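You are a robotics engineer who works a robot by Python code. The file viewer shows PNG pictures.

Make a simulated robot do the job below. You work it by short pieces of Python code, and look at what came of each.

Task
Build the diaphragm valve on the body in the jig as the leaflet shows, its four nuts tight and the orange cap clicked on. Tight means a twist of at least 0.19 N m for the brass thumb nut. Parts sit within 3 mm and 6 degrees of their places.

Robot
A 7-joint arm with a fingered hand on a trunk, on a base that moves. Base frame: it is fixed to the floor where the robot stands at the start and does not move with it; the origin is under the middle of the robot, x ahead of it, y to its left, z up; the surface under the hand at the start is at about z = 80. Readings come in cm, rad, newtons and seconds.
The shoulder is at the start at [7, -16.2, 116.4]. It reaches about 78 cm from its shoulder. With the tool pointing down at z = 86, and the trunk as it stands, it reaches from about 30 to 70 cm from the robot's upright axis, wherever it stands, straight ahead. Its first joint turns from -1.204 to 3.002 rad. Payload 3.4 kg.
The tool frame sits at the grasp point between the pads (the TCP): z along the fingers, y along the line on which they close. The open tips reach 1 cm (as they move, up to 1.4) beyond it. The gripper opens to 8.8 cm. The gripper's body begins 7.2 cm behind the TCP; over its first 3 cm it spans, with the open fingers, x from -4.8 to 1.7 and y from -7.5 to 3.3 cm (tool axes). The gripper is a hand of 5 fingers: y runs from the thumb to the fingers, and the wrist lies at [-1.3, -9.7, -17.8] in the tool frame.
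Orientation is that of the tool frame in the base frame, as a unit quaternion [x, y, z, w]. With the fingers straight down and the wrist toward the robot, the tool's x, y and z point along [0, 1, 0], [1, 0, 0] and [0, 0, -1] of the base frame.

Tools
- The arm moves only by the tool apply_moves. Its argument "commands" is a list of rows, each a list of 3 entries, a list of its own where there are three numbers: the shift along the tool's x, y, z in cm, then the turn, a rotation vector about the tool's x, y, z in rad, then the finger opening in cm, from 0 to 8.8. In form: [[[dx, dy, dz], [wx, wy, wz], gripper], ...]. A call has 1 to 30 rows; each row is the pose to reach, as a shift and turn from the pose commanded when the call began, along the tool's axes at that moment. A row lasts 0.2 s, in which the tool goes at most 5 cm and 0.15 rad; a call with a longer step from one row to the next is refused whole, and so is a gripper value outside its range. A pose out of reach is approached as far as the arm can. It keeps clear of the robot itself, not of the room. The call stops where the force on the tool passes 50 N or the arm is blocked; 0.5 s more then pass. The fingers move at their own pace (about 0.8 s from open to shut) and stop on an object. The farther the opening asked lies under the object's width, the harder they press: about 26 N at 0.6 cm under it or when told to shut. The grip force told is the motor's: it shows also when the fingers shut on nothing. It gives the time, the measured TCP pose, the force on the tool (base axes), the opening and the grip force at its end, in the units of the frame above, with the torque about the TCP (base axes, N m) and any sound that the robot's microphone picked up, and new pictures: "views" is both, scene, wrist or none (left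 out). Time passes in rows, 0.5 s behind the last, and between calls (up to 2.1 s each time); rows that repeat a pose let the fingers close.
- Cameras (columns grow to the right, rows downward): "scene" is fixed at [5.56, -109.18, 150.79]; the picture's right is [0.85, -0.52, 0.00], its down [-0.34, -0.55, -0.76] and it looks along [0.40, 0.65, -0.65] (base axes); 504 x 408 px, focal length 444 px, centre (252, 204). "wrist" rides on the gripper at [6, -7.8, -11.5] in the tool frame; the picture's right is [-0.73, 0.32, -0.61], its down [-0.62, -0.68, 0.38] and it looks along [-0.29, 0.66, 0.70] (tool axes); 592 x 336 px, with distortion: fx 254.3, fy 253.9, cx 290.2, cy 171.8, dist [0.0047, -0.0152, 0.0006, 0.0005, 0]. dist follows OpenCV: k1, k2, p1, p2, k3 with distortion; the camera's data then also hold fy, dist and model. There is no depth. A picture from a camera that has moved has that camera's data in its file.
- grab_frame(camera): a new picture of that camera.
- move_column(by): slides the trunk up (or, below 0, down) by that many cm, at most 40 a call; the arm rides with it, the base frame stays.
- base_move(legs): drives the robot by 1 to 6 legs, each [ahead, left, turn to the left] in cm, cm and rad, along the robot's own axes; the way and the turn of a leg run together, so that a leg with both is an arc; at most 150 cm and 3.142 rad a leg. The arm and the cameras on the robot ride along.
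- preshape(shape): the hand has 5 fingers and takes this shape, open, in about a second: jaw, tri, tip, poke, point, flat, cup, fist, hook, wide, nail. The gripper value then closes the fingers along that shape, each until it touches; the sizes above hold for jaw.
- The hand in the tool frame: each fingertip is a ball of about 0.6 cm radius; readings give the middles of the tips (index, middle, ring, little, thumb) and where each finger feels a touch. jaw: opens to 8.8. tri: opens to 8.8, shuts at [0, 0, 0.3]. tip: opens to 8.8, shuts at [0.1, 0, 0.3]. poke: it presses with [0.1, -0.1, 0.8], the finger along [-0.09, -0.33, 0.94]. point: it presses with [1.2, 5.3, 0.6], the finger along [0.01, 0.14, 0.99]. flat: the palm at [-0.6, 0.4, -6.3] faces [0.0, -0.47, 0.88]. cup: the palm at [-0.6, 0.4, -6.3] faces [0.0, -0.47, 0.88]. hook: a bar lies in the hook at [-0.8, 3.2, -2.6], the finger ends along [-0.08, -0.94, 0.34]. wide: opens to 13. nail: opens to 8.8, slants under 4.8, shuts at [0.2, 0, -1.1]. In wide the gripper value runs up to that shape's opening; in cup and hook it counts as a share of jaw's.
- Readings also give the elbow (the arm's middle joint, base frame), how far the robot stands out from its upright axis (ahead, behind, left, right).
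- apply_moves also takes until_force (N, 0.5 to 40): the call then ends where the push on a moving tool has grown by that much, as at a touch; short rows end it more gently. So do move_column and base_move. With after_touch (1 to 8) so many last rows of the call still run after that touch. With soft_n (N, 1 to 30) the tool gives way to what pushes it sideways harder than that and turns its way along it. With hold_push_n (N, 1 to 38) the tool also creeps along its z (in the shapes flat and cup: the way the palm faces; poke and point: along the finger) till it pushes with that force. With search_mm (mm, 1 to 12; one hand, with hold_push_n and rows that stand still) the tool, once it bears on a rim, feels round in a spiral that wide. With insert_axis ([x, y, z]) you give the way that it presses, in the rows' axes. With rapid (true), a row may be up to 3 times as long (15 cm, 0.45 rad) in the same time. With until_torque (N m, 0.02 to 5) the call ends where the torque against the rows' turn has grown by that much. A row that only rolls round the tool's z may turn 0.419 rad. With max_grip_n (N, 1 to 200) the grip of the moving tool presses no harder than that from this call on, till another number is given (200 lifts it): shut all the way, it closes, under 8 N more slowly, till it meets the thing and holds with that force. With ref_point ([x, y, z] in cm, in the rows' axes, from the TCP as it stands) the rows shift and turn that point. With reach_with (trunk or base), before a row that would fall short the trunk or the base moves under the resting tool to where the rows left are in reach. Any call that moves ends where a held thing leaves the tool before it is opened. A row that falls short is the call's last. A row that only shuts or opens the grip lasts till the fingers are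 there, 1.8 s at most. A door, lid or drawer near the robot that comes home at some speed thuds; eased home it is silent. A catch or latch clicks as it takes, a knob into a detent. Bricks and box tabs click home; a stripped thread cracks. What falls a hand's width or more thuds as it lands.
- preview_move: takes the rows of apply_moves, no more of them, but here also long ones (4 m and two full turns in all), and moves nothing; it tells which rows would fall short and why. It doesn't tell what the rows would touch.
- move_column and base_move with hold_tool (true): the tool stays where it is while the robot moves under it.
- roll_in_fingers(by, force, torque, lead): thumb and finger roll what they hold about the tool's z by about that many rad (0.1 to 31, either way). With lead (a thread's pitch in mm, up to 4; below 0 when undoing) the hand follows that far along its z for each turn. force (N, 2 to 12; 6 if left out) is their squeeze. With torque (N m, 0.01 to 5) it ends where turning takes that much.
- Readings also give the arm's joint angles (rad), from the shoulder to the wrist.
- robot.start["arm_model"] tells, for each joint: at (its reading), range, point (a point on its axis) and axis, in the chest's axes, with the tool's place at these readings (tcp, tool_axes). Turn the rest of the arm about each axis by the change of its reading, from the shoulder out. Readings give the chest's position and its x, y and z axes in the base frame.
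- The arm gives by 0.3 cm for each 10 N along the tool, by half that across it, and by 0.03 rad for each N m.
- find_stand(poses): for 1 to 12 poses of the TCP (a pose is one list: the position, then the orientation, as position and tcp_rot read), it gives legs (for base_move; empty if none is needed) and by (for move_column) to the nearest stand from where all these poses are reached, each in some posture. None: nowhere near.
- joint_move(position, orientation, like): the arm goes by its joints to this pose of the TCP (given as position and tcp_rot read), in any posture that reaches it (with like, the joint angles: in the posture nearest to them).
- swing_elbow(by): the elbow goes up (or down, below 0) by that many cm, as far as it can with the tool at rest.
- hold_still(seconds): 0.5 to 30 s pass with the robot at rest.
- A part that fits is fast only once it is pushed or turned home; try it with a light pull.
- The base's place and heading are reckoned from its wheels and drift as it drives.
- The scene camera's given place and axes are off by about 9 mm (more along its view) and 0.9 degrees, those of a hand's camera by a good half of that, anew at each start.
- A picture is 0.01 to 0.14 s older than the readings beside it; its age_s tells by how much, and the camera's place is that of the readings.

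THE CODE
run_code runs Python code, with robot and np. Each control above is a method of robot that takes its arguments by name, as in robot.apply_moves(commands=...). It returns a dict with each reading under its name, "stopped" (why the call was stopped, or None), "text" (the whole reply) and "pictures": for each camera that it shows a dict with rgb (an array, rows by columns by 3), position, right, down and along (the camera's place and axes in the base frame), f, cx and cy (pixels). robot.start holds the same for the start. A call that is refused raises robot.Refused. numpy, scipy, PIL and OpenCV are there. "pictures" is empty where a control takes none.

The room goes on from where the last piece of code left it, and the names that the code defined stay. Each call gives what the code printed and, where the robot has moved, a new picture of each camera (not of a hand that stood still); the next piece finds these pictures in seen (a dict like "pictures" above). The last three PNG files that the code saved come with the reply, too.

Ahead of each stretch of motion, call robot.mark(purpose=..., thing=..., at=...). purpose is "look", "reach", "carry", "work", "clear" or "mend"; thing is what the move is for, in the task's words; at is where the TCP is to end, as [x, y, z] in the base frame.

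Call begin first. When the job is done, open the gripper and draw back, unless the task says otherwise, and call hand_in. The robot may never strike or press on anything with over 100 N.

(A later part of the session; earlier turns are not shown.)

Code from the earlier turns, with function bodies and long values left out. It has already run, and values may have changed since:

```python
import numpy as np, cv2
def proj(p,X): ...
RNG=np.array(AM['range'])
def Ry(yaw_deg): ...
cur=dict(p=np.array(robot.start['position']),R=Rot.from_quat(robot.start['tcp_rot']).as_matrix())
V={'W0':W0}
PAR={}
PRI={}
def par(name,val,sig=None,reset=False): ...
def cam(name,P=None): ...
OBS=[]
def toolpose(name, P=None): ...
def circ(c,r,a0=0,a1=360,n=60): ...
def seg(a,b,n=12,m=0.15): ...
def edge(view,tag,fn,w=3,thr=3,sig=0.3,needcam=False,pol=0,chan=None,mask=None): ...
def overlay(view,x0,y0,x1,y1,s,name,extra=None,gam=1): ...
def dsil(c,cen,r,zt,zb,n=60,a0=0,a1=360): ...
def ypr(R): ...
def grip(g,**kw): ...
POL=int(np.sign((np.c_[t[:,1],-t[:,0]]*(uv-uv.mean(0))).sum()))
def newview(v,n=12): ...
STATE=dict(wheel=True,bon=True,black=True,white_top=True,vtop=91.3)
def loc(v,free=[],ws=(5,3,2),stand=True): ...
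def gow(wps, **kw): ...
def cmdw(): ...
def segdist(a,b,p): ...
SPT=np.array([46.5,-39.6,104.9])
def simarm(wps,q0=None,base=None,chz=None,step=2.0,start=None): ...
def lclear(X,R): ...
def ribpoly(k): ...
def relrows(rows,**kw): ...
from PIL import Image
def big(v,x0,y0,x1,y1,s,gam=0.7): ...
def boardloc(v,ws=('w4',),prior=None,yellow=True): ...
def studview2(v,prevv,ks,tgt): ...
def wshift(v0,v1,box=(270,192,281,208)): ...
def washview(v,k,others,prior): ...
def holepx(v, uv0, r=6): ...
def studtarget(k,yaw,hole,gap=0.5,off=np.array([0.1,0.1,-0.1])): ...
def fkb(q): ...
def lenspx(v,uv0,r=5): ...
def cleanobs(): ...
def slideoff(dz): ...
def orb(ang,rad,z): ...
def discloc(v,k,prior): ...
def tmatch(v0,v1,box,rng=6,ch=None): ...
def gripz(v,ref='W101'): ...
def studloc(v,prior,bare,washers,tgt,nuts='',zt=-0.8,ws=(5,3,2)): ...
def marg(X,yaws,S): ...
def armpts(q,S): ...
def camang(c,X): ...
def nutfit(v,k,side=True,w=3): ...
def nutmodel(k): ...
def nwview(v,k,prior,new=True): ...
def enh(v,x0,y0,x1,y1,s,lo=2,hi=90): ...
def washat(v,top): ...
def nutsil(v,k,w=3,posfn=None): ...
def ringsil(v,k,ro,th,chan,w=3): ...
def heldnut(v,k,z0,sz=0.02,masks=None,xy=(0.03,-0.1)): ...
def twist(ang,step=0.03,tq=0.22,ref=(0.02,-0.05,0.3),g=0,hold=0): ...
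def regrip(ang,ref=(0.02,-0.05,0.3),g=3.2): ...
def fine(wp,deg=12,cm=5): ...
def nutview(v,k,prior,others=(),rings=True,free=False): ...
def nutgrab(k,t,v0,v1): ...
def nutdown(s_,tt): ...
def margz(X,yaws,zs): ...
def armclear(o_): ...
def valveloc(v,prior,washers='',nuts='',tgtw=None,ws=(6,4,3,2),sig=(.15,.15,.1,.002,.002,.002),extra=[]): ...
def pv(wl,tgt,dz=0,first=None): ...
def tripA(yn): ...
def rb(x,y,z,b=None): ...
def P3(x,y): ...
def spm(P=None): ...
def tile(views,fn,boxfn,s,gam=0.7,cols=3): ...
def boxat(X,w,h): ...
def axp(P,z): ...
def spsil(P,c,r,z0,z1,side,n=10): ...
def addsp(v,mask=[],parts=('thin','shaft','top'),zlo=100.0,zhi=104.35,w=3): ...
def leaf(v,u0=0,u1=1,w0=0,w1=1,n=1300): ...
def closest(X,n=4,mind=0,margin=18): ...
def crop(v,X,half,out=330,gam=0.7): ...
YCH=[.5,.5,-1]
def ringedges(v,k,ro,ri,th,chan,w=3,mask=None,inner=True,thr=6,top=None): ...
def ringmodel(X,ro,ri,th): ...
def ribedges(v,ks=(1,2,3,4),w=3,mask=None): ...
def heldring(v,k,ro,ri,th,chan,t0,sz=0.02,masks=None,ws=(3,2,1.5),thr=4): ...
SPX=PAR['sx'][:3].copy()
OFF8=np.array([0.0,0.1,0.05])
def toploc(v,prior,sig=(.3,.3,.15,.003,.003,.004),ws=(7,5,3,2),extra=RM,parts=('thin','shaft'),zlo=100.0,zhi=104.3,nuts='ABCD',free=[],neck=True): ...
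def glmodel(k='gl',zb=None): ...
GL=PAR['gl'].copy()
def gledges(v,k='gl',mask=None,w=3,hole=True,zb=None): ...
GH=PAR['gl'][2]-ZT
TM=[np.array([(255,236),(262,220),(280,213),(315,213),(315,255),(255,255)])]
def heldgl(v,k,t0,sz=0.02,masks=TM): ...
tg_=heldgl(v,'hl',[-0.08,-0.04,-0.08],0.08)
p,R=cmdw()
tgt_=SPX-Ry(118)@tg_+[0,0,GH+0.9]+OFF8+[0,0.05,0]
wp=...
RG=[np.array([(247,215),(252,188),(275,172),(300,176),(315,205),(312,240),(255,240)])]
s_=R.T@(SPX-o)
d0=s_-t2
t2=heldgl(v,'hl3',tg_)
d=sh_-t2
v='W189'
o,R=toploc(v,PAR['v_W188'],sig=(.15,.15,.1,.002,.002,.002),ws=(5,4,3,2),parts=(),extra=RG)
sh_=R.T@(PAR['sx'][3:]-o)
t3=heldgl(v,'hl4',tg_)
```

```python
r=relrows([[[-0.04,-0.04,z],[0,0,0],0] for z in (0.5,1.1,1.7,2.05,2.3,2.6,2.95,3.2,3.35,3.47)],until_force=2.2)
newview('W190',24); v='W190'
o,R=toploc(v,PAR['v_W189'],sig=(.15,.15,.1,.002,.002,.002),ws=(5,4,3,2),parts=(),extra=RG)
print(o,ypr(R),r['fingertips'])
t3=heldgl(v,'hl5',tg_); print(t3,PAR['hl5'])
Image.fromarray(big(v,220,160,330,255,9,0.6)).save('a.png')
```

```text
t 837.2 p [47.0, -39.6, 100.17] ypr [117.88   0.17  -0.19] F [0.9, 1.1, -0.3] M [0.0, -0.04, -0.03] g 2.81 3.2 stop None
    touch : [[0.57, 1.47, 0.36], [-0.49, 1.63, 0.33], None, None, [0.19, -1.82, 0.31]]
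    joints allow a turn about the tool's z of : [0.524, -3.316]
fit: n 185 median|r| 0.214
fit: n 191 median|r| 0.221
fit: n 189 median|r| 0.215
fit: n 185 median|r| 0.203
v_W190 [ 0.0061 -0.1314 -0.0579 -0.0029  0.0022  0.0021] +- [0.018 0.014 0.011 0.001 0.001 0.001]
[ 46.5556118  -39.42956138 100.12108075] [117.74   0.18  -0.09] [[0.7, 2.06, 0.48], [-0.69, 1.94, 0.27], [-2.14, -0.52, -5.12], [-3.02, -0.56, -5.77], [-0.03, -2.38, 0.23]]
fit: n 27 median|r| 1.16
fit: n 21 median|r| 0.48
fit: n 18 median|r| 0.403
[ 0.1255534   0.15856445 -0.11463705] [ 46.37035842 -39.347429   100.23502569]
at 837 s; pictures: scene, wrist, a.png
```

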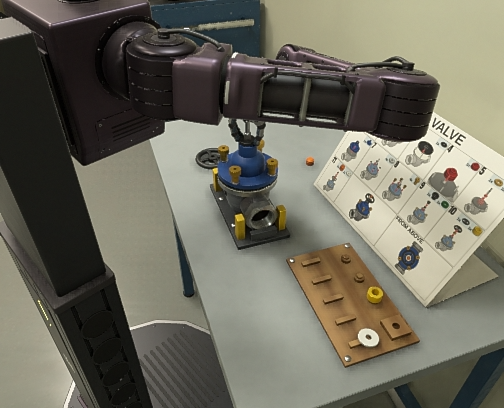

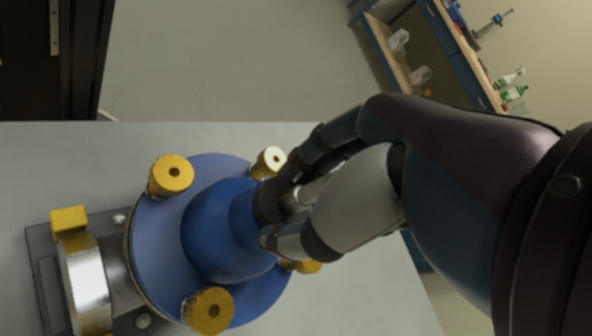

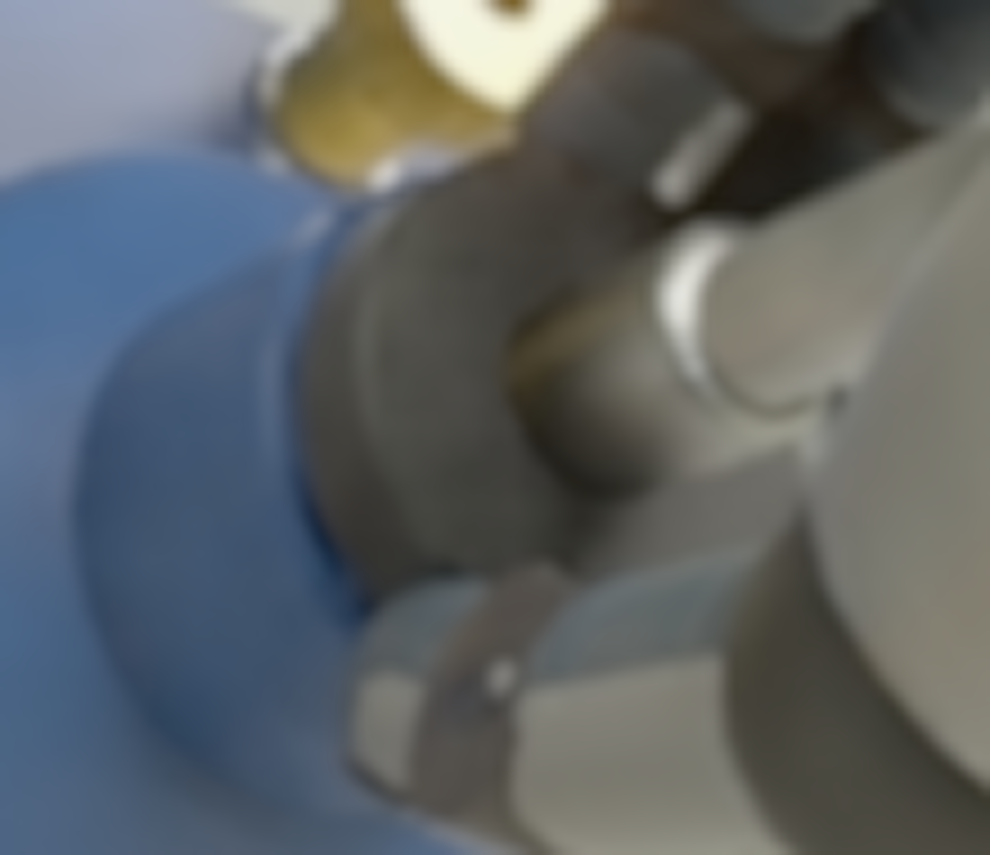

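```python
robot.mark(purpose='clear',thing='black gland',at=[47,-39.6,106.7])
r=grip(4.4)
newview('W191',16)
p,R=cmdw(); Y=PAR['yellow'][:3].copy()
robot.mark(purpose='reach',thing='yellow spacer',at=[53.7,-75.4,83.0])
offY=np.array([-0.27,0.02,-0.1])
wp=[(p+[0,0,6.8],Ry(118),4.4),(p+[0.7,-6,6.5],Ry(117),4.4),(Y+[-0.5,4,10],Ry(115),4.4),(Y+offY+[0,0,1.4],Ry(115),4.4)]
print([lclear(w_[0],w_[1])[0] for w_ in wp],lclear(Y,Ry(115)))
r=gow(wp,v=4.0,rnd=1.2)
newview('W192',24); v='W192'
PRI['v_'+v]=(PAR['v_W178'].copy(),np.array([.2,.2,.1,.002,.002,.002])); PAR['v_'+v][:]=PAR['v_W178']
ringedges(v,'yellow',1.4,0.72,1.6,YCH,inner=False); ribedges(v)
edge(v,'disc_o',lambda P,c:dsil(c,P['disc'],P['discd'][0],P['disc'][2],P['disc'][2]-0.38,50),needcam=True,w=3,thr=15,pol=-POL)
loc(v,stand=False,ws=(5,3,2,1.5))
o,R=toolpose(v); t=R.T@(Y-o); print(t,ypr(R))
ex=ringmodel(Y,1.4,0.72,1.6)+[ribpoly(i) for i in (1,2,3,4)]+ringmodel(PAR['disc'],1.83,0.49,0.4)
overlay(v,50,60,350,310,4,'b.png',extra=ex)
Image.fromarray(big('W191',220,160,330,255,9,0.6)).save('a.png')
```

```text
t 838.3 p [47.0, -39.61, 100.17] ypr [117.88   0.17  -0.19] F [0.8, -0.2, -0.7] M [0.01, -0.02, 0.0] g 4.39 0.1 stop None
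    mean force : [0.01, -0.24, 0.25]
    joints allow a turn about the tool's z of : [0.524, -3.316]
[np.float64(27.44), np.float64(26.21), np.float64(12.39), np.float64(7.5)] (np.float64(6.62), np.int64(1))
t 841.6 p [53.78, -75.39, 84.66] ypr [115.07  -0.09  -0.14] F [-0.1, 0.2, 0.3] M [0.0, -0.02, 0.03] g 4.41 0.0 stop None
    joints allow a turn about the tool's z of : [1.745, -1.571]
fit: n 159 median|r| 0.524
fit: n 145 median|r| 0.557
fit: n 140 median|r| 0.523
fit: n 133 median|r| 0.398
v_W192 [ 0.3281 -0.053   0.07   -0.0021  0.0058  0.0042] +- [0.032 0.019 0.016 0.001 0.002 0.001]
[-0.08129878 -0.08140889  1.40771497] [114.85  -0.03   0.23]
at 842 s; pictures: scene, wrist, b.png, a.png
```

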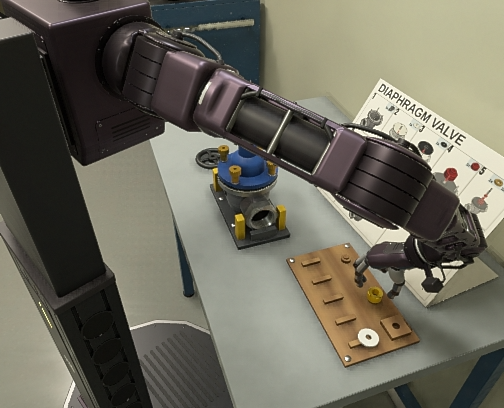

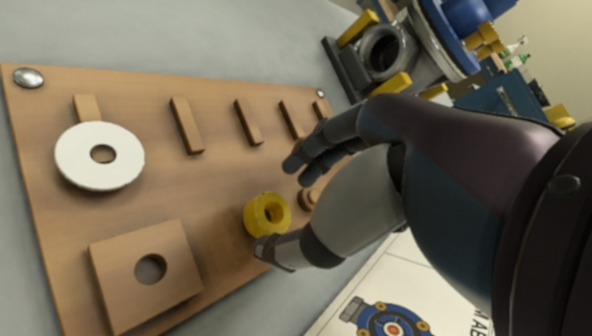

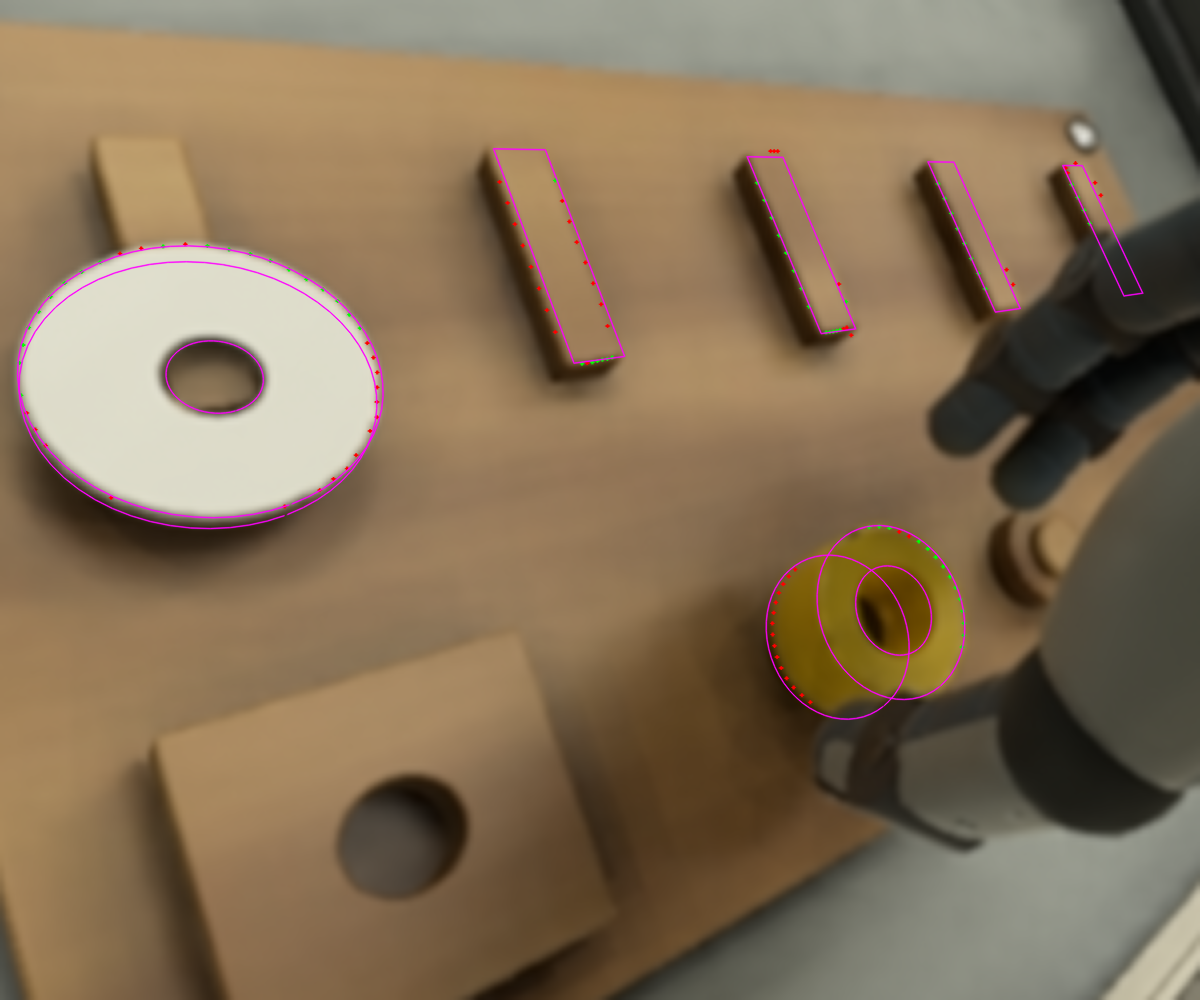

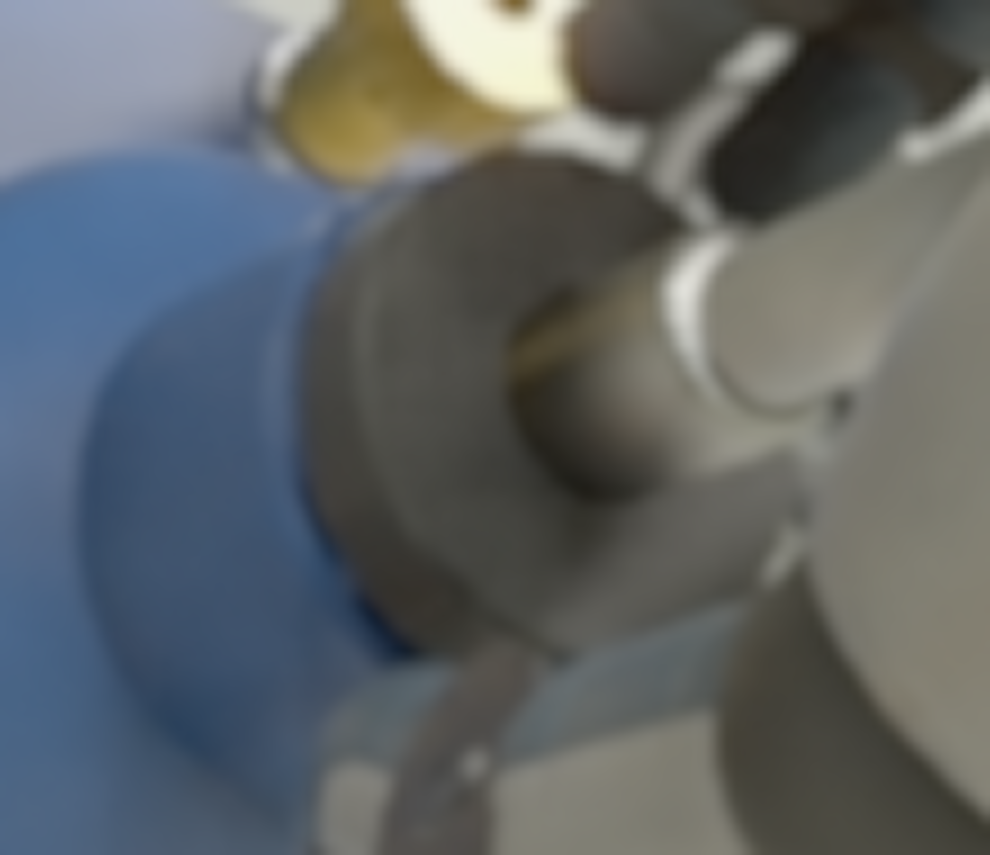

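```python
d=t-[-0.05,-0.04,-0.28]
r=relrows([[[float(d[0]),float(d[1]),float(d[2]*f)],[0,0,0],g] for f,g in ((0.55,4.0),(1,3.6))])
r=grip(0,max_grip_n=4); print(r['fingertips'])
newview('W193',24); v='W193'
PRI['v_'+v]=(PAR['v_W192'].copy(),np.array([.15,.15,.1,.002,.002,.002])); PAR['v_'+v][:]=PAR['v_W192']
ribedges(v); edge(v,'disc_o',lambda P,c:dsil(c,P['disc'],P['discd'][0],P['disc'][2],P['disc'][2]-0.38,50),needcam=True,w=3,thr=15,pol=-POL)
loc(v,stand=False,ws=(4,2,1.5))
o,R=toolpose(v); t=R.T@(Y-o); print(t)
ty=heldring(v,'hy',1.4,0.72,1.55,YCH,t,masks=TM); print(ty)
overlay(v,240,165,330,255,11,'a.png',extra=ringmodel(PAR['hy'],1.4,0.72,1.6),gam=0.6)
```

```text
t 842.7 p [53.84, -75.4, 82.85] ypr [115.07   0.05  -0.22] F [-0.5, 0.5, 0.7] M [-0.01, 0.0, -0.02] g 3.54 0.0 stop None
    joints allow a turn about the tool's z of : [1.047, -1.396]
t 843.8 p [53.84, -75.41, 82.87] ypr [115.07   0.05  -0.22] F [-0.3, 0.2, 0.6] M [0.03, 0.01, -0.02] g 1.93 3.9 stop None
    mean force : [0.14, 0.14, 0.2]
    touch : [[0.48, 1.0, 0.44], [-0.59, 1.12, 0.31], None, None, [-0.07, -1.43, 0.32]]
    joints allow a turn about the tool's z of : [1.047, -1.396]
[[0.62, 1.39, 0.36], [-0.78, 1.54, 0.32], [-2.13, -0.52, -4.89], [-3.01, -0.67, -5.35], [0.03, -1.92, 0.28]]
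fit: n 115 median|r| 0.431
fit: n 124 median|r| 0.458
fit: n 111 median|r| 0.373
v_W193 [ 0.4153 -0.1766  0.4129 -0.0012  0.0074  0.0055] +- [0.026 0.025 0.023 0.002 0.002 0.001]
[ 0.03560753  0.17774186 -0.04260242]
fit: n 25 median|r| 0.162
fit: n 31 median|r| 0.166
fit: n 31 median|r| 0.165
[-0.25083061  0.13537165 -0.05771185]
at 844 s; pictures: scene, wrist, a.png
```

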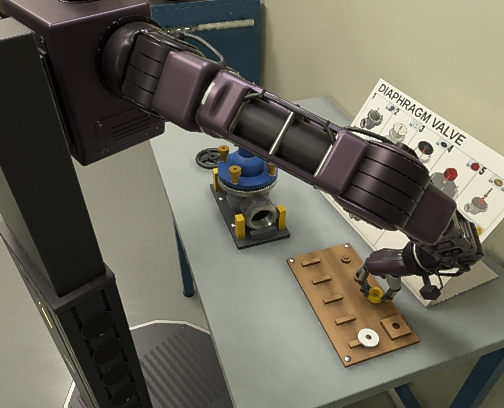

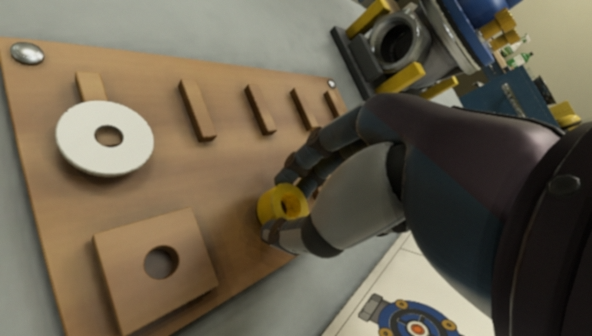

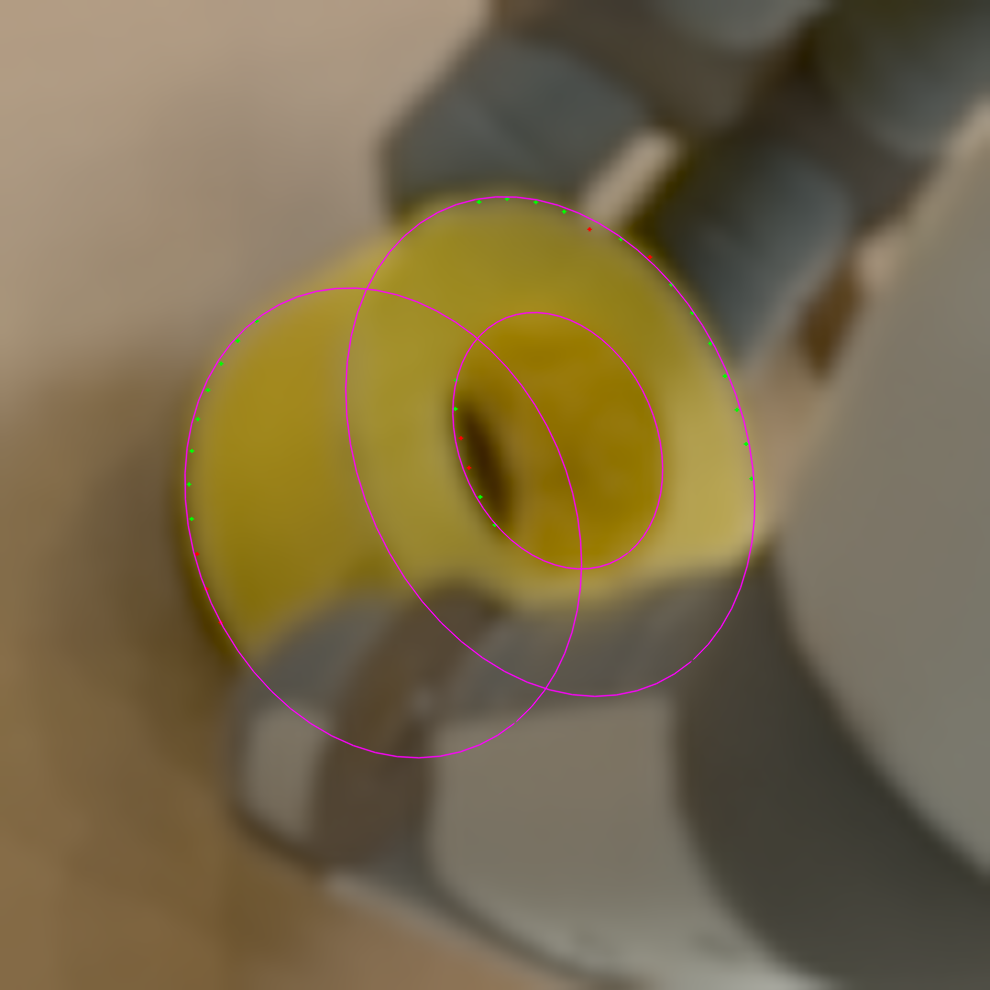

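```python
OBS[:]=[o_ for o_ in OBS if o_['view']!='W193']; PAR['v_W193'][:]=PAR['v_W192']
ty=heldring('W193','hy',1.4,0.72,1.52,YCH,[-0.09,-0.07,-0.35],sz=0.01,masks=TM); print(ty)
p,R=cmdw(); STATE['bore']=False; STATE['ztop']=100.3
robot.mark(purpose='carry',thing='yellow spacer',at=[46.9,-39.6,101.4])
tgt_=SPX-Ry(117)@ty+[0,0,1.6+0.9]+OFF8
wp=[(p+[0,0,0.7],R,0),(p+[0,0,4],R,0),(tgt_+[1.5,-7,0.6],Ry(117),0),(tgt_+[0,-1.5,0.6],Ry(117),0),(tgt_,Ry(117),0)]
r=gow(wp,v=3.3,rnd=2.5)
newview('W194',24); v='W194'
RY=[np.array([(253,215),(258,192),(278,178),(300,180),(313,205),(310,240),(258,240)])]
o,R=toploc(v,PAR['v_W187'],extra=RY,zlo=100.5)
s_=R.T@(SPX-o); sh_=R.T@(PAR['sx'][3:]-o); print(s_,sh_,ypr(R))
t2=heldring(v,'hy2',1.4,0.72,1.52,YCH,ty,sz=0.01,masks=TM); print(t2)
par('glo',[46.51,-39.54,100.15],[.1,.1,.2],reset=True)
overlay(v,130,120,350,320,5,'a.png',extra=spm()[:3]+ringmodel(PAR['hy2'],1.4,0.72,1.6)+ringmodel(PAR['glo'],1.765,0.7,0.78),gam=0.6)
```

```text
fit: n 31 median|r| 0.109
fit: n 30 median|r| 0.127
fit: n 30 median|r| 0.128
[-0.13990304 -0.11036544 -0.34859651]
t 847.5 p [46.8, -39.52, 106.67] ypr [117.07  -0.11  -0.03] F [-0.3, 0.5, 0.3] M [-0.03, -0.01, -0.04] g 1.8 3.6 stop None
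    touch : [[0.52, 0.99, 0.4], [-0.64, 1.08, 0.37], None, None, [-0.08, -1.38, 0.35]]
    joints allow a turn about the tool's z of : [0.349, -2.967]
fit: n 281 median|r| 0.191
fit: n 281 median|r| 0.184
fit: n 302 median|r| 0.212
fit: n 296 median|r| 0.203
v_W194 [-0.0183 -0.0511  0.043  -0.0029  0.0019  0.    ] +- [0.023 0.023 0.017 0.001 0.001 0.001]
[-0.11563366 -0.17268172  2.05148787] [-0.10901692 -0.19159687  4.88670254] [116.87   0.16   0.18]
fit: n 31 median|r| 0.164
fit: n 30 median|r| 0.185
fit: n 30 median|r| 0.186
[-0.13799674 -0.13040985 -0.3445846 ]
at 847 s; pictures: scene, wrist, a.png
```

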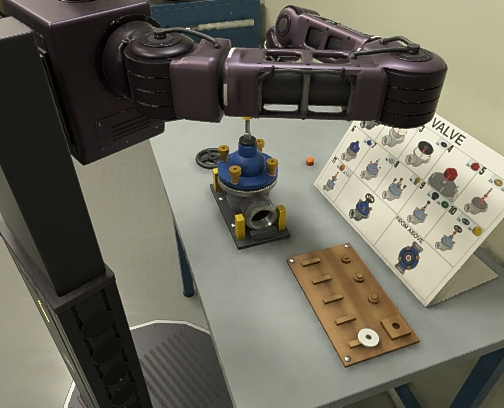

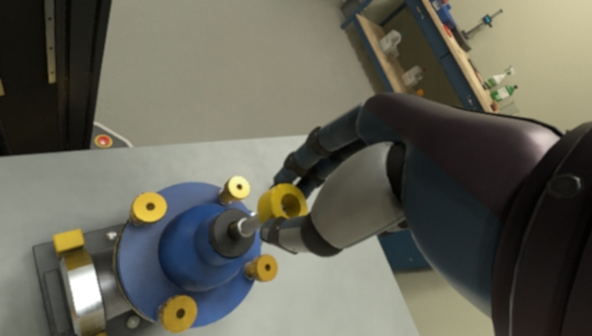

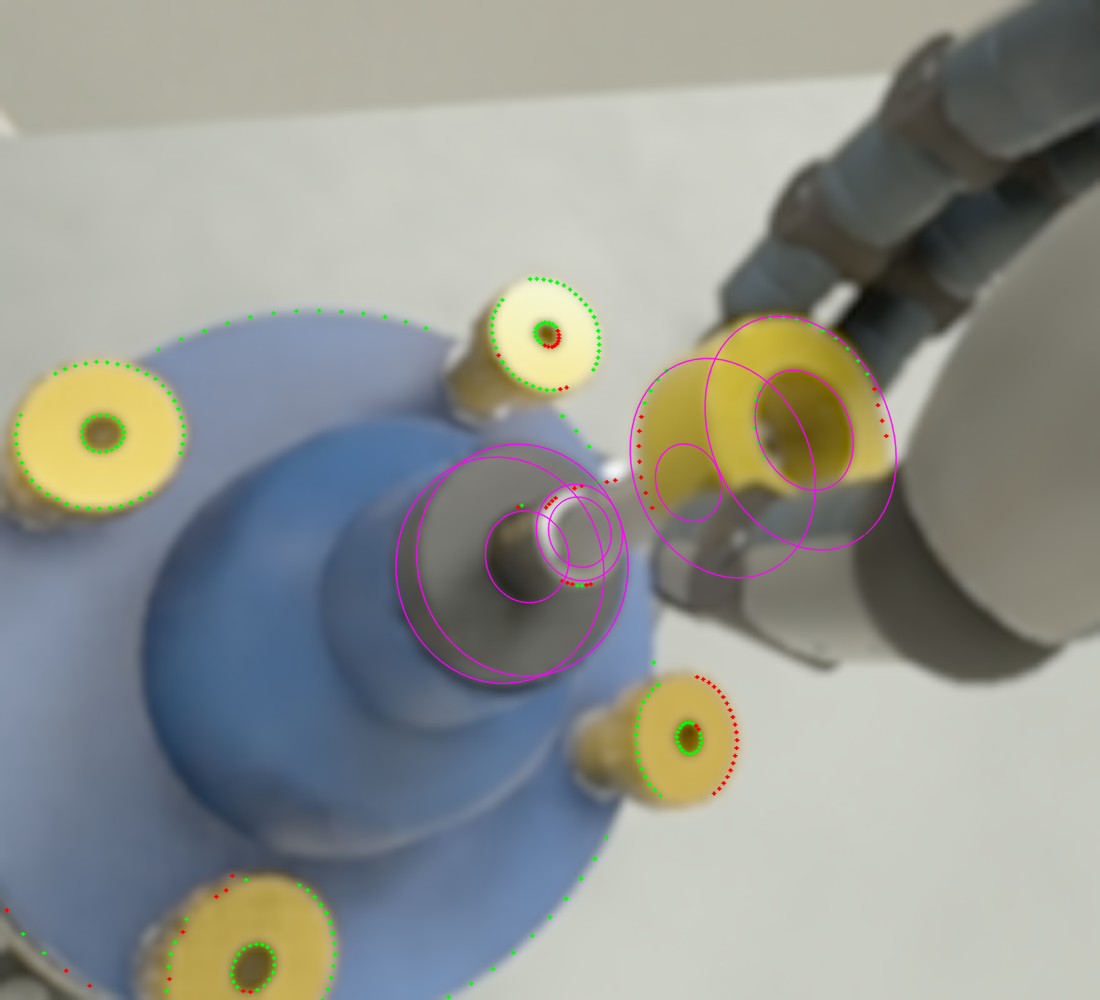

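```python
ty=np.array([-0.16,-0.095,-0.3])
d=sh_-ty; d0=s_-ty
r=relrows([[[float(d0[0]),float(d0[1]),0.5],[0,0,0],0],[[float(d0[0]),float(d0[1]),1.0],[0,0,0],0],[[float(d0[0]),float(d0[1]),1.8],[0,0,0],0],[[float(d0[0]),float(d0[1]),2.7],[0,0,0],0],[[float(d0[0]),float(d0[1]),float(d[2]-1.6-0.28)],[0,0,0],0]],until_force=2.5)
newview('W195',24); v='W195'
o,R=toploc(v,PAR['v_W194'],sig=(.15,.15,.1,.002,.002,.002),ws=(5,4,3,2),parts=(),extra=RY)
sh_=R.T@(PAR['sx'][3:]-o); print(sh_,ypr(R))
t2=heldring(v,'hy3',1.38,0.72,1.52,YCH,ty,sz=0.01,masks=TM); print(t2)
overlay(v,215,160,335,270,9,'a.png',extra=spm()[:3]+ringmodel(PAR['hy3'],1.4,0.72,1.6)+ringmodel(PAR['glo'],1.765,0.7,0.78),gam=0.6)
```

```text
t 849.2 p [46.72, -39.76, 103.43] ypr [117.07  -0.2   -0.17] F [-0.3, -0.3, 0.7] M [-0.04, 0.02, 0.01] g 1.8 4.4 stop None
    touch : [[0.49, 0.96, 0.43], [-0.6, 1.07, 0.38], None, None, [-0.08, -1.38, 0.22]]
    joints allow a turn about the tool's z of : [0.524, -3.142]
fit: n 247 median|r| 0.239
fit: n 248 median|r| 0.199
fit: n 248 median|r| 0.198
fit: n 244 median|r| 0.197
v_W195 [-0.043  -0.1882 -0.0277 -0.0044  0.0016  0.0014] +- [0.021 0.018 0.014 0.001 0.001 0.001]
[-0.17909215 -0.06754155  1.60674674] [116.8   -0.02   0.12]
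fit: n 27 median|r| 0.373
fit: n 29 median|r| 0.405
fit: n 29 median|r| 0.405
[-0.1332921  -0.07121388 -0.3034793 ]
at 849 s; pictures: scene, wrist, a.png
```

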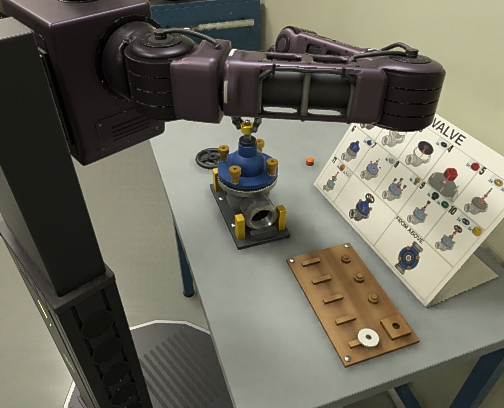

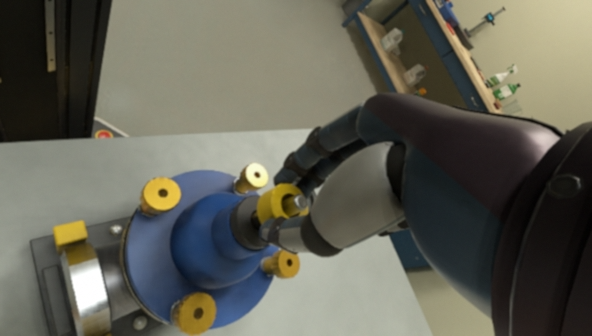

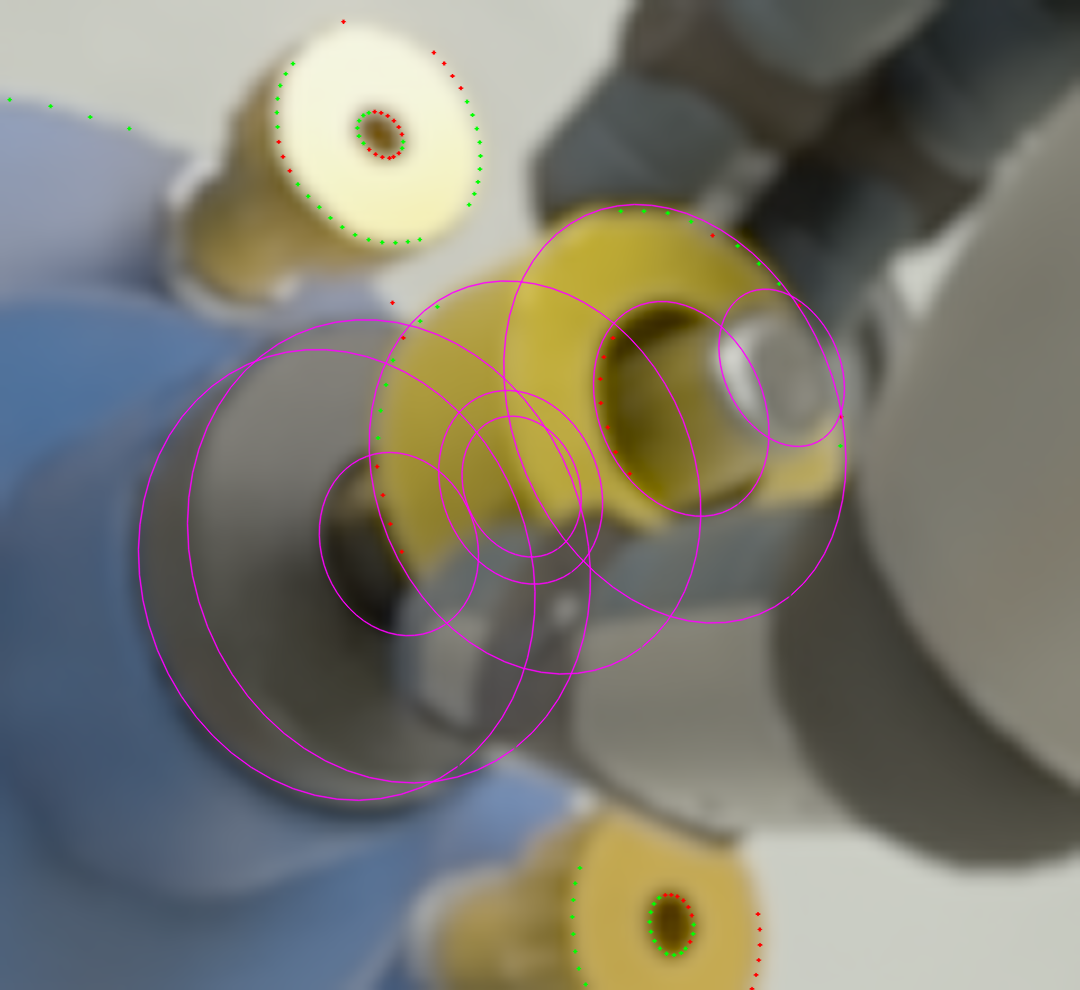

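```python
r=relrows([[[-0.02,0.0,z],[0,0,0],0] for z in (0.15,0.3,0.43,0.58,0.9,1.3,1.6,1.8,1.92)],until_force=2.2)
newview('W196',24); v='W196'
o,R=toploc(v,PAR['v_W195'],sig=(.15,.15,.1,.002,.002,.002),ws=(5,4,3,2),parts=(),extra=RY)
print(o,ypr(R))
t3=heldring(v,'hy4',1.38,0.72,1.52,YCH,ty,sz=0.01,masks=TM); print(t3,PAR['hy4'])
overlay(v,215,160,335,270,9,'a.png',extra=spm()[:3]+ringmodel(PAR['hy4'],1.4,0.72,1.6)+ringmodel(PAR['glo'],1.765,0.7,0.78),gam=0.6)
```

```text
t 851.3 p [46.79, -39.72, 101.42] ypr [117.07  -0.2   -0.17] F [-0.1, 1.3, -0.4] M [0.02, 0.0, -0.03] g 1.9 4.5 stop None
    touch : [[0.47, 1.06, 0.41], [-0.63, 1.1, 0.32], None, None, [-0.22, -1.37, 0.21]]
    joints allow a turn about the tool's z of : [0.524, -3.316]
fit: n 214 median|r| 0.214
fit: n 215 median|r| 0.176
fit: n 215 median|r| 0.175
fit: n 207 median|r| 0.171
v_W196 [ 0.016  -0.1164 -0.0903 -0.0015  0.0017  0.0008] +- [0.019 0.015 0.012 0.001 0.001 0.001]
[ 46.36919628 -39.48079172 101.41659903] [116.8   -0.08   0.09]
fit: n 26 median|r| 0.118
fit: n 27 median|r| 0.117
fit: n 27 median|r| 0.117
[-0.14370496 -0.05060933 -0.30053062] [ 46.52089285 -39.46135746 101.71683483]
at 851 s; pictures: scene, wrist, a.png
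```

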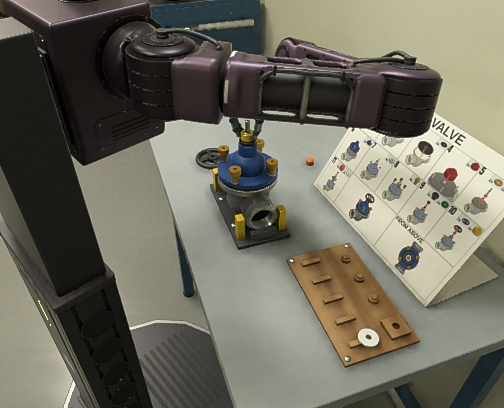

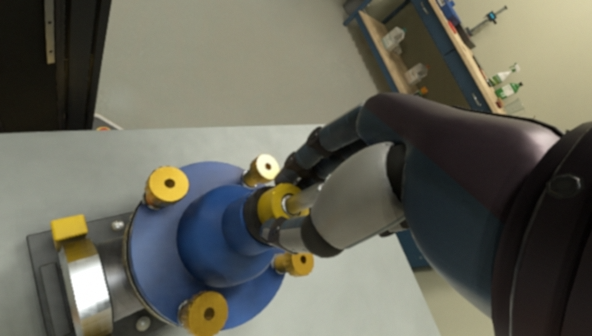

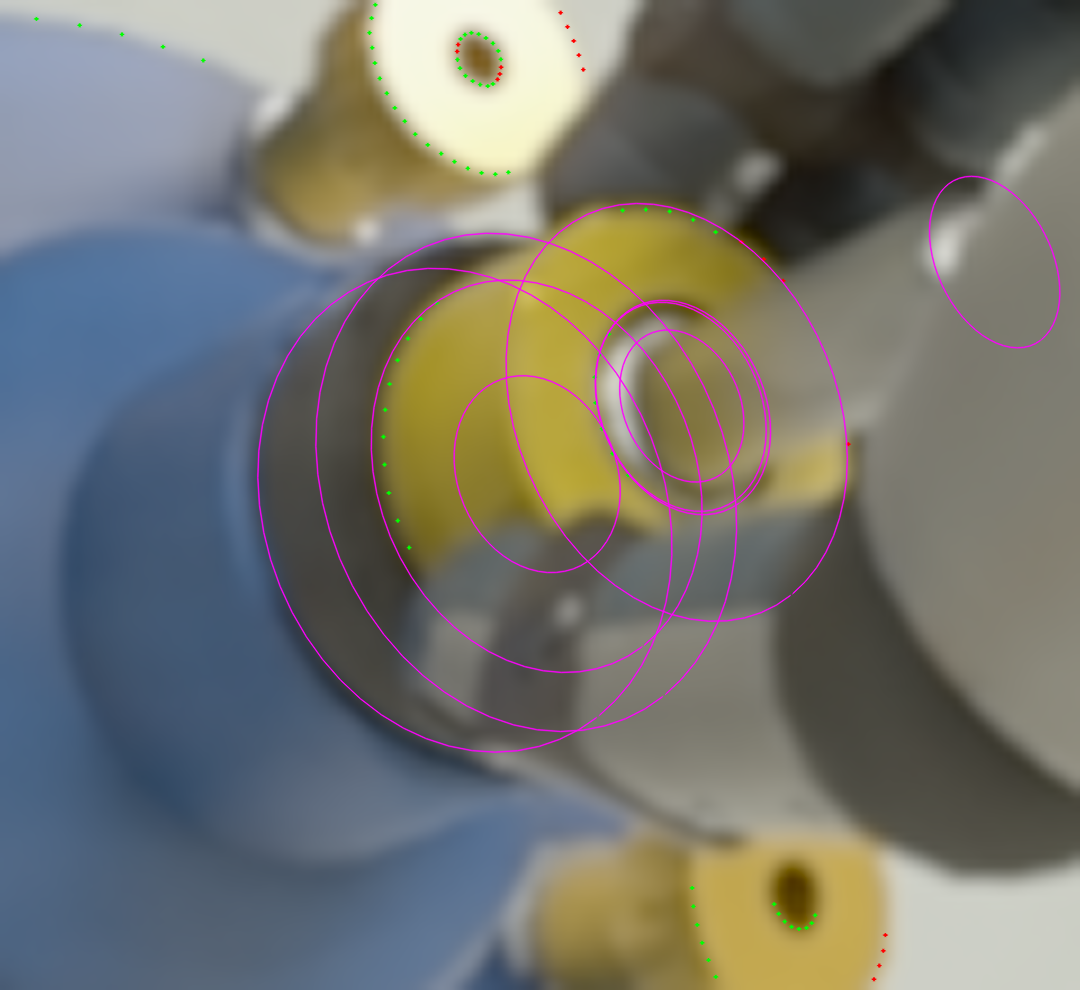

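```python
print(PAR['wheelhub'],PAR['jig'],PAR['valve'],np.degrees(PAR['jig'][2:]))
par('wl',[49.13,-16.44,81.7,np.radians(30)],[.2,.2,.2,2],reset=True); par('wld',[1.4,0.52,0.33,0.55],[.2,.1,.1,.2],reset=True) # hub r, hole r, spoke half width, spoke top under hub top
def spk(P,k,i,sd,r0=1.7,r1=3.0,n=8):
    a=P[k][3]+i*np.pi/2; d=np.array([np.cos(a),np.sin(a),0]); nn=np.array([-d[1],d[0],0]); c0=P[k][:3]-[0,0,P['wld'][3]]+sd*nn*P['wld'][2]
    return seg(c0+d*r0,c0+d*r1,n,0)
def wlmodel(k='wl'):
    X=PAR[k][:3]; d=PAR['wld']; dz=PAR['wl'][2]-PAR['wheel'][2]
    return [circ(X,d[0],0,359),circ(X,d[1],0,359),circ(X-[0,0,dz],4.72,0,359)]+[spk(PAR,k,i,sd,1.4,3.3) for i in range(4) for sd in (1,-1)]
WV=['W17','W24','W10','W9','W3','W23']
Image.fromarray(tile(WV,wlmodel,boxat(PAR['wl'][:3],90,90),5)).save('a.png')
```

```text
[ 49.12420156 -16.41153722  81.64122619] [ 46.47494487 -39.60368801  -0.20506238] [ 46.50761656 -39.59560944   0.58095667] [-11.74920867]
at 851 s; pictures: t.png, a.png
```

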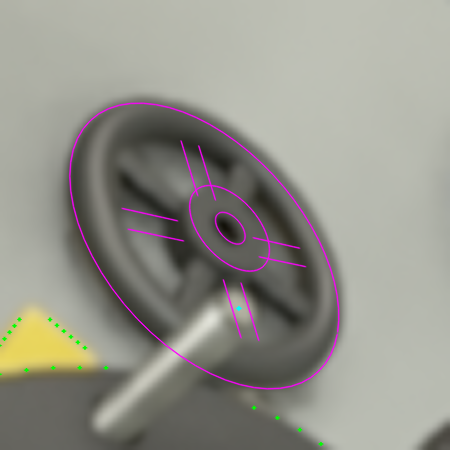

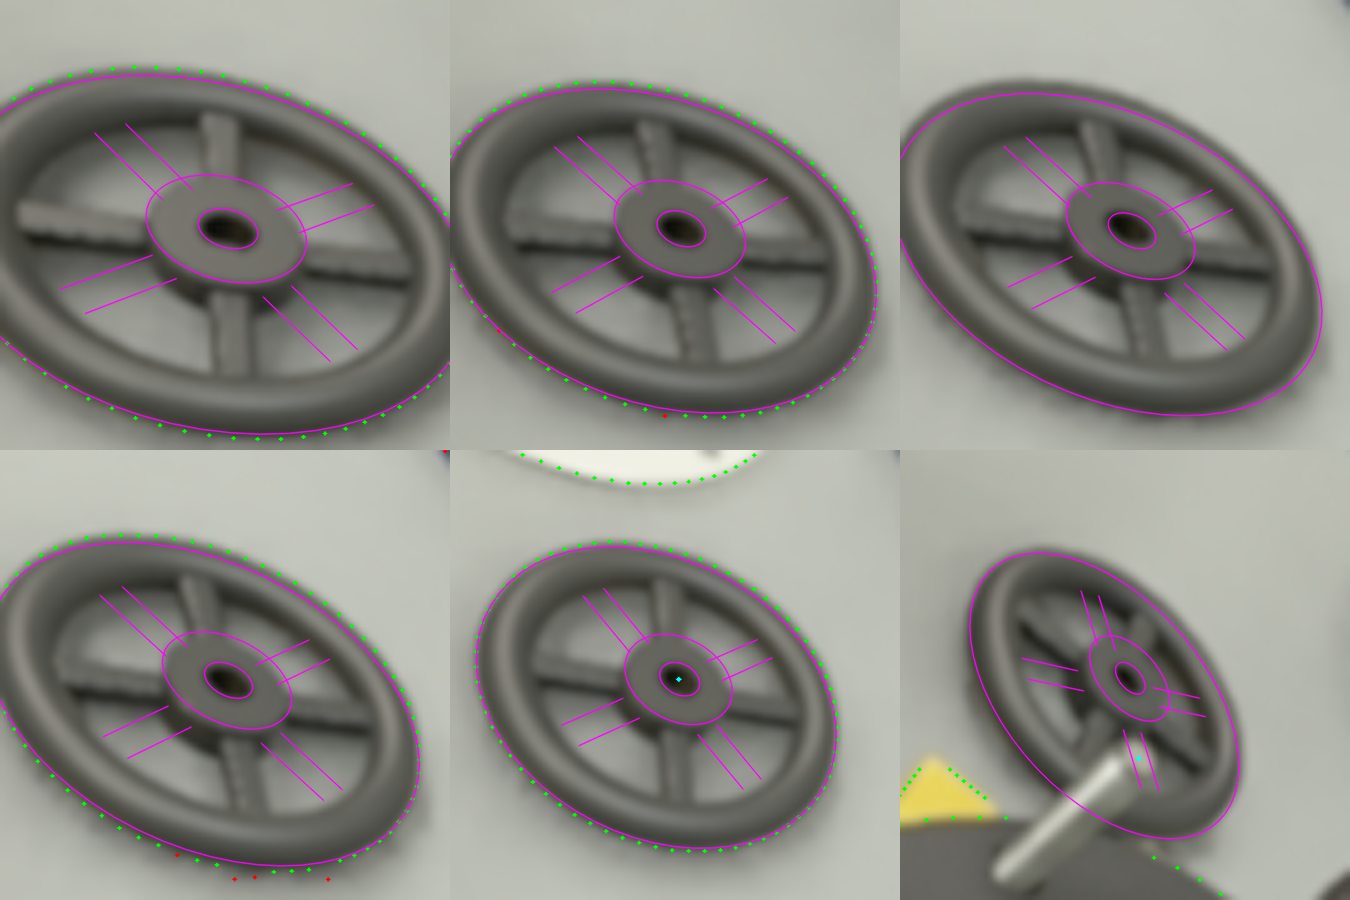

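```python
def topview(v,X,half,n=440,gam=0.7):
    xs=np.linspace(-half,half,n); U,Wv=np.meshgrid(xs,-xs); Pq=np.c_[X[0]+U.ravel(),X[1]+Wv.ravel(),np.full(n*n,X[2])]
    uv=proj(cam(v),Pq).reshape(n,n,2).astype(np.float32); im=cv2.remap(V[v]['rgb'].astype(np.float32),uv[...,0],uv[...,1],cv2.INTER_CUBIC)
    return (255*(np.clip(im,0,255)/255)**gam).astype(np.uint8)
Image.fromarray(np.hstack([topview(v,PAR['wl'][:3]-[0,0,0.5],5.2) for v in ('W17','W24','W3')])).save('a.png')
PAR['wl'][3]=np.radians(-12)
Image.fromarray(tile(WV[:3],wlmodel,boxat(PAR['wl'][:3],90,90),5)).save('b.png')
```

```text
at 851 s; pictures: a.png, t.png, b.png
```

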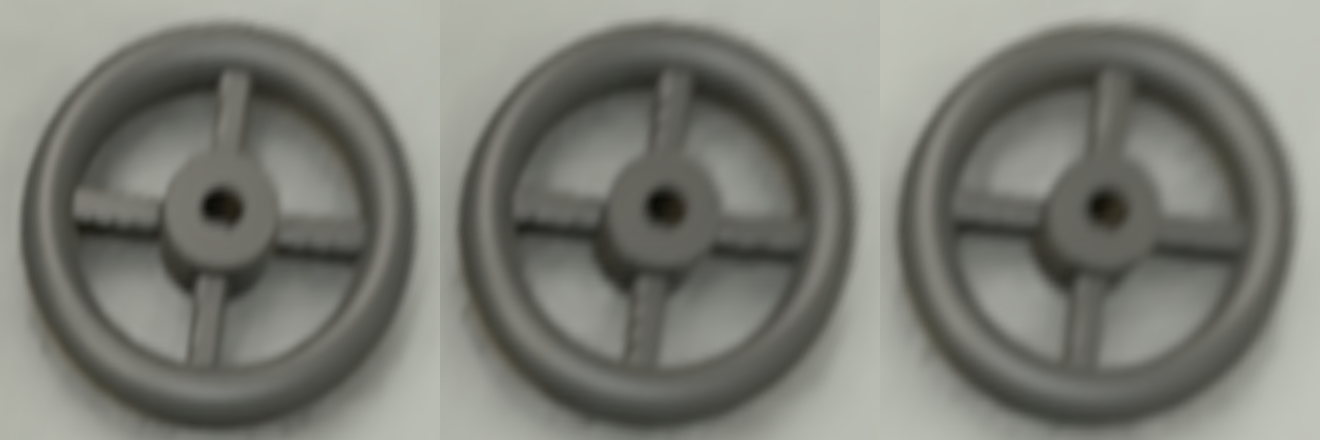

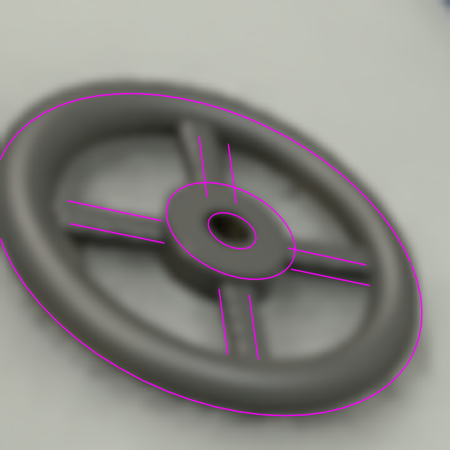

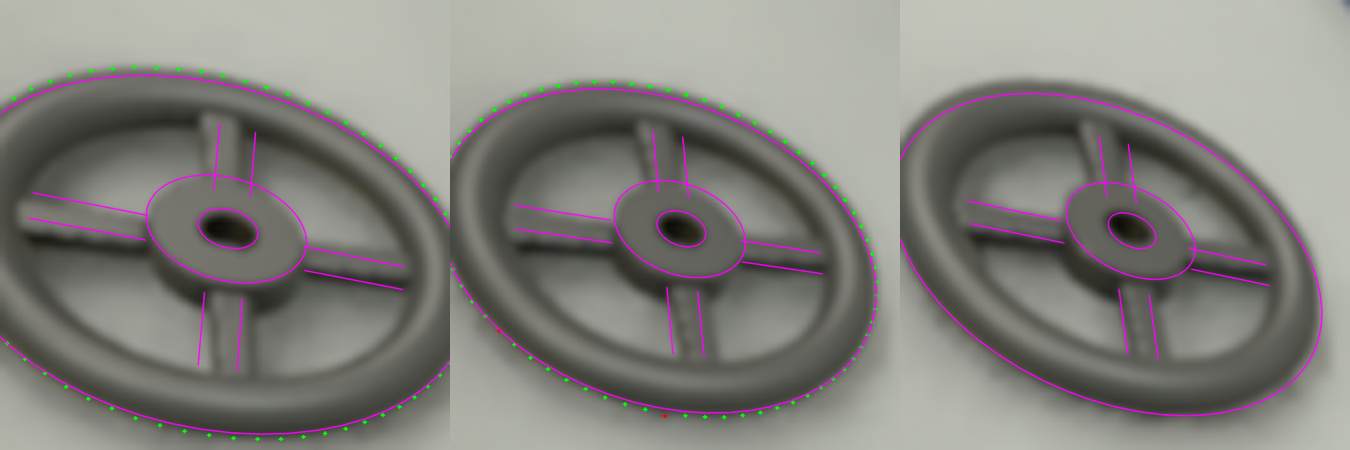

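```python
PAR['wl'][3]=np.radians(-5.7); PAR['wld'][2:]=[0.35,0.47]
WL=PAR['wl'][:3].copy(); p,R=cmdw(); print(SPT, cur['r']['chest position'],cur['r']['joint angles'])
def segseg(a0,a1,b0,b1):
    return min(segdist(np.array(b0,float),np.array(b1,float),a0+s*(a1-a0)) for s in np.linspace(0,1,25))
def armv(o_):
    ax0,ax1=[46.5,-39.6,96],[46.5,-39.6,104.6]
    return dict(fore=round(min(segseg(P[4],P[5],ax0,ax1) for X,q,e,P in o_),1),elb=round(min(segseg(P[2],P[3],ax0,ax1) for X,q,e,P in o_),1),wristflange=round(min(np.hypot(max(np.hypot(P[5][0]-46.5,P[5][1]+39.6)-7,0),max(P[5][2]-96.4,0)) for X,q,e,P in o_),1),err=round(max(e for X,q,e,P in o_),2),marg=round(min(np.minimum(q-RNG[:,0],RNG[:,1]-q).min() for X,q,e,P in o_),2))
for yw in (129.3,150,170,190,219.3):
    wl=[(p+[0,0,5.5],117),(p+[3,8,5.5],min(yw,135)),(WL+[1,-3,15],yw),(WL+[0,0,5],yw),(WL,yw)]
    o_=simarm([(X_,Ry(y_)) for X_,y_ in wl]); print(yw,armv(o_),o_[-1][3][3].round(1),o_[-1][3][5].round(1),o_[-1][1].round(2))
    print('    ',pv(wl+[(WL+[0,0,10],yw),(SPX+[2,9,3],123),(SPX+[0,0,2.5],123),(SPX+[0,0,-1.5],123)],cur['r']['robot x, y, heading'],0)[1].split('\n')[0][:200])
```

```text
[ 46.5 -39.6 104.9] [15.0, -41.02, 125.13] [1.51, 0.918, -1.74, 2.299, 1.745, -0.867, -0.595]
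129.3 {'fore': np.float64(7.9), 'elb': np.float64(9.9), 'wristflange': np.float64(12.5), 'err': np.float64(0.0), 'marg': np.float64(0.17)} [ 50.8 -46.5 110.2] [ 56.2 -23.1  99.5] [ 1.08 -0.01 -1.78  1.11  1.83 -0.82 -1.16]
     every row is in reach
150 {'fore': np.float64(8.2), 'elb': np.float64(6.8), 'wristflange': np.float64(15.9), 'err': np.float64(0.0), 'marg': np.float64(0.17)} [ 49.1 -42.4 110.3] [ 58.1 -20.2  99.5] [ 1.07 -0.15 -1.75  0.83  1.96 -1.11 -1.62]
     every row is in reach
170 {'fore': np.float64(9.8), 'elb': np.float64(7.2), 'wristflange': np.float64(18.7), 'err': np.float64(1.21), 'marg': np.float64(0.02)} [ 45.4 -36.4 111. ] [ 59.6 -17.7  99.2] [ 1.06 -0.38 -1.81  0.37  2.03 -1.39 -2.1 ]
     would fall short: row 6 (row 6: the arm would meet the robot's body; short by 1.0 cm and 0.0 rad; another posture of the arm reaches the last pose; with reach_with the robot looks for a place from whi
190 {'fore': np.float64(4.7), 'elb': np.float64(5.8), 'wristflange': np.float64(10.6), 'err': np.float64(101.31), 'marg': np.float64(0.02)} [ -3.5 -47.7 115.3] [-26.6 -43.3 103.8] [-1.13 -0.38 -2.55  0.05 -2.84 -1.39  2.98]
     would fall short: row 6, 7, 8 (row 6: joint 2, 6 at its end (1 is at the shoulder); short by 3.6 cm and 0.0 rad; another posture of the arm reaches the last pose; with reach_with the robot looks for a
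219.3 {'fore': np.float64(7.7), 'elb': np.float64(4.5), 'wristflange': np.float64(15.7), 'err': np.float64(20.07), 'marg': np.float64(0.02)} [ 47.9 -37.  114.6] [ 58.4 -18.9  98.7] [ 1.02 -0.38 -2.47  0.05  2.38 -1.39 -2.88]
     would fall short: row 6, 7, 8, 9, 10 (row 6: joint 2, 5, 6 at its end (1 is at the shoulder); short by 2.7 cm and 0.244 rad; another posture of the arm reaches the last pose; with reach_with the robot
at 851 s; pictures: scene, wrist
```

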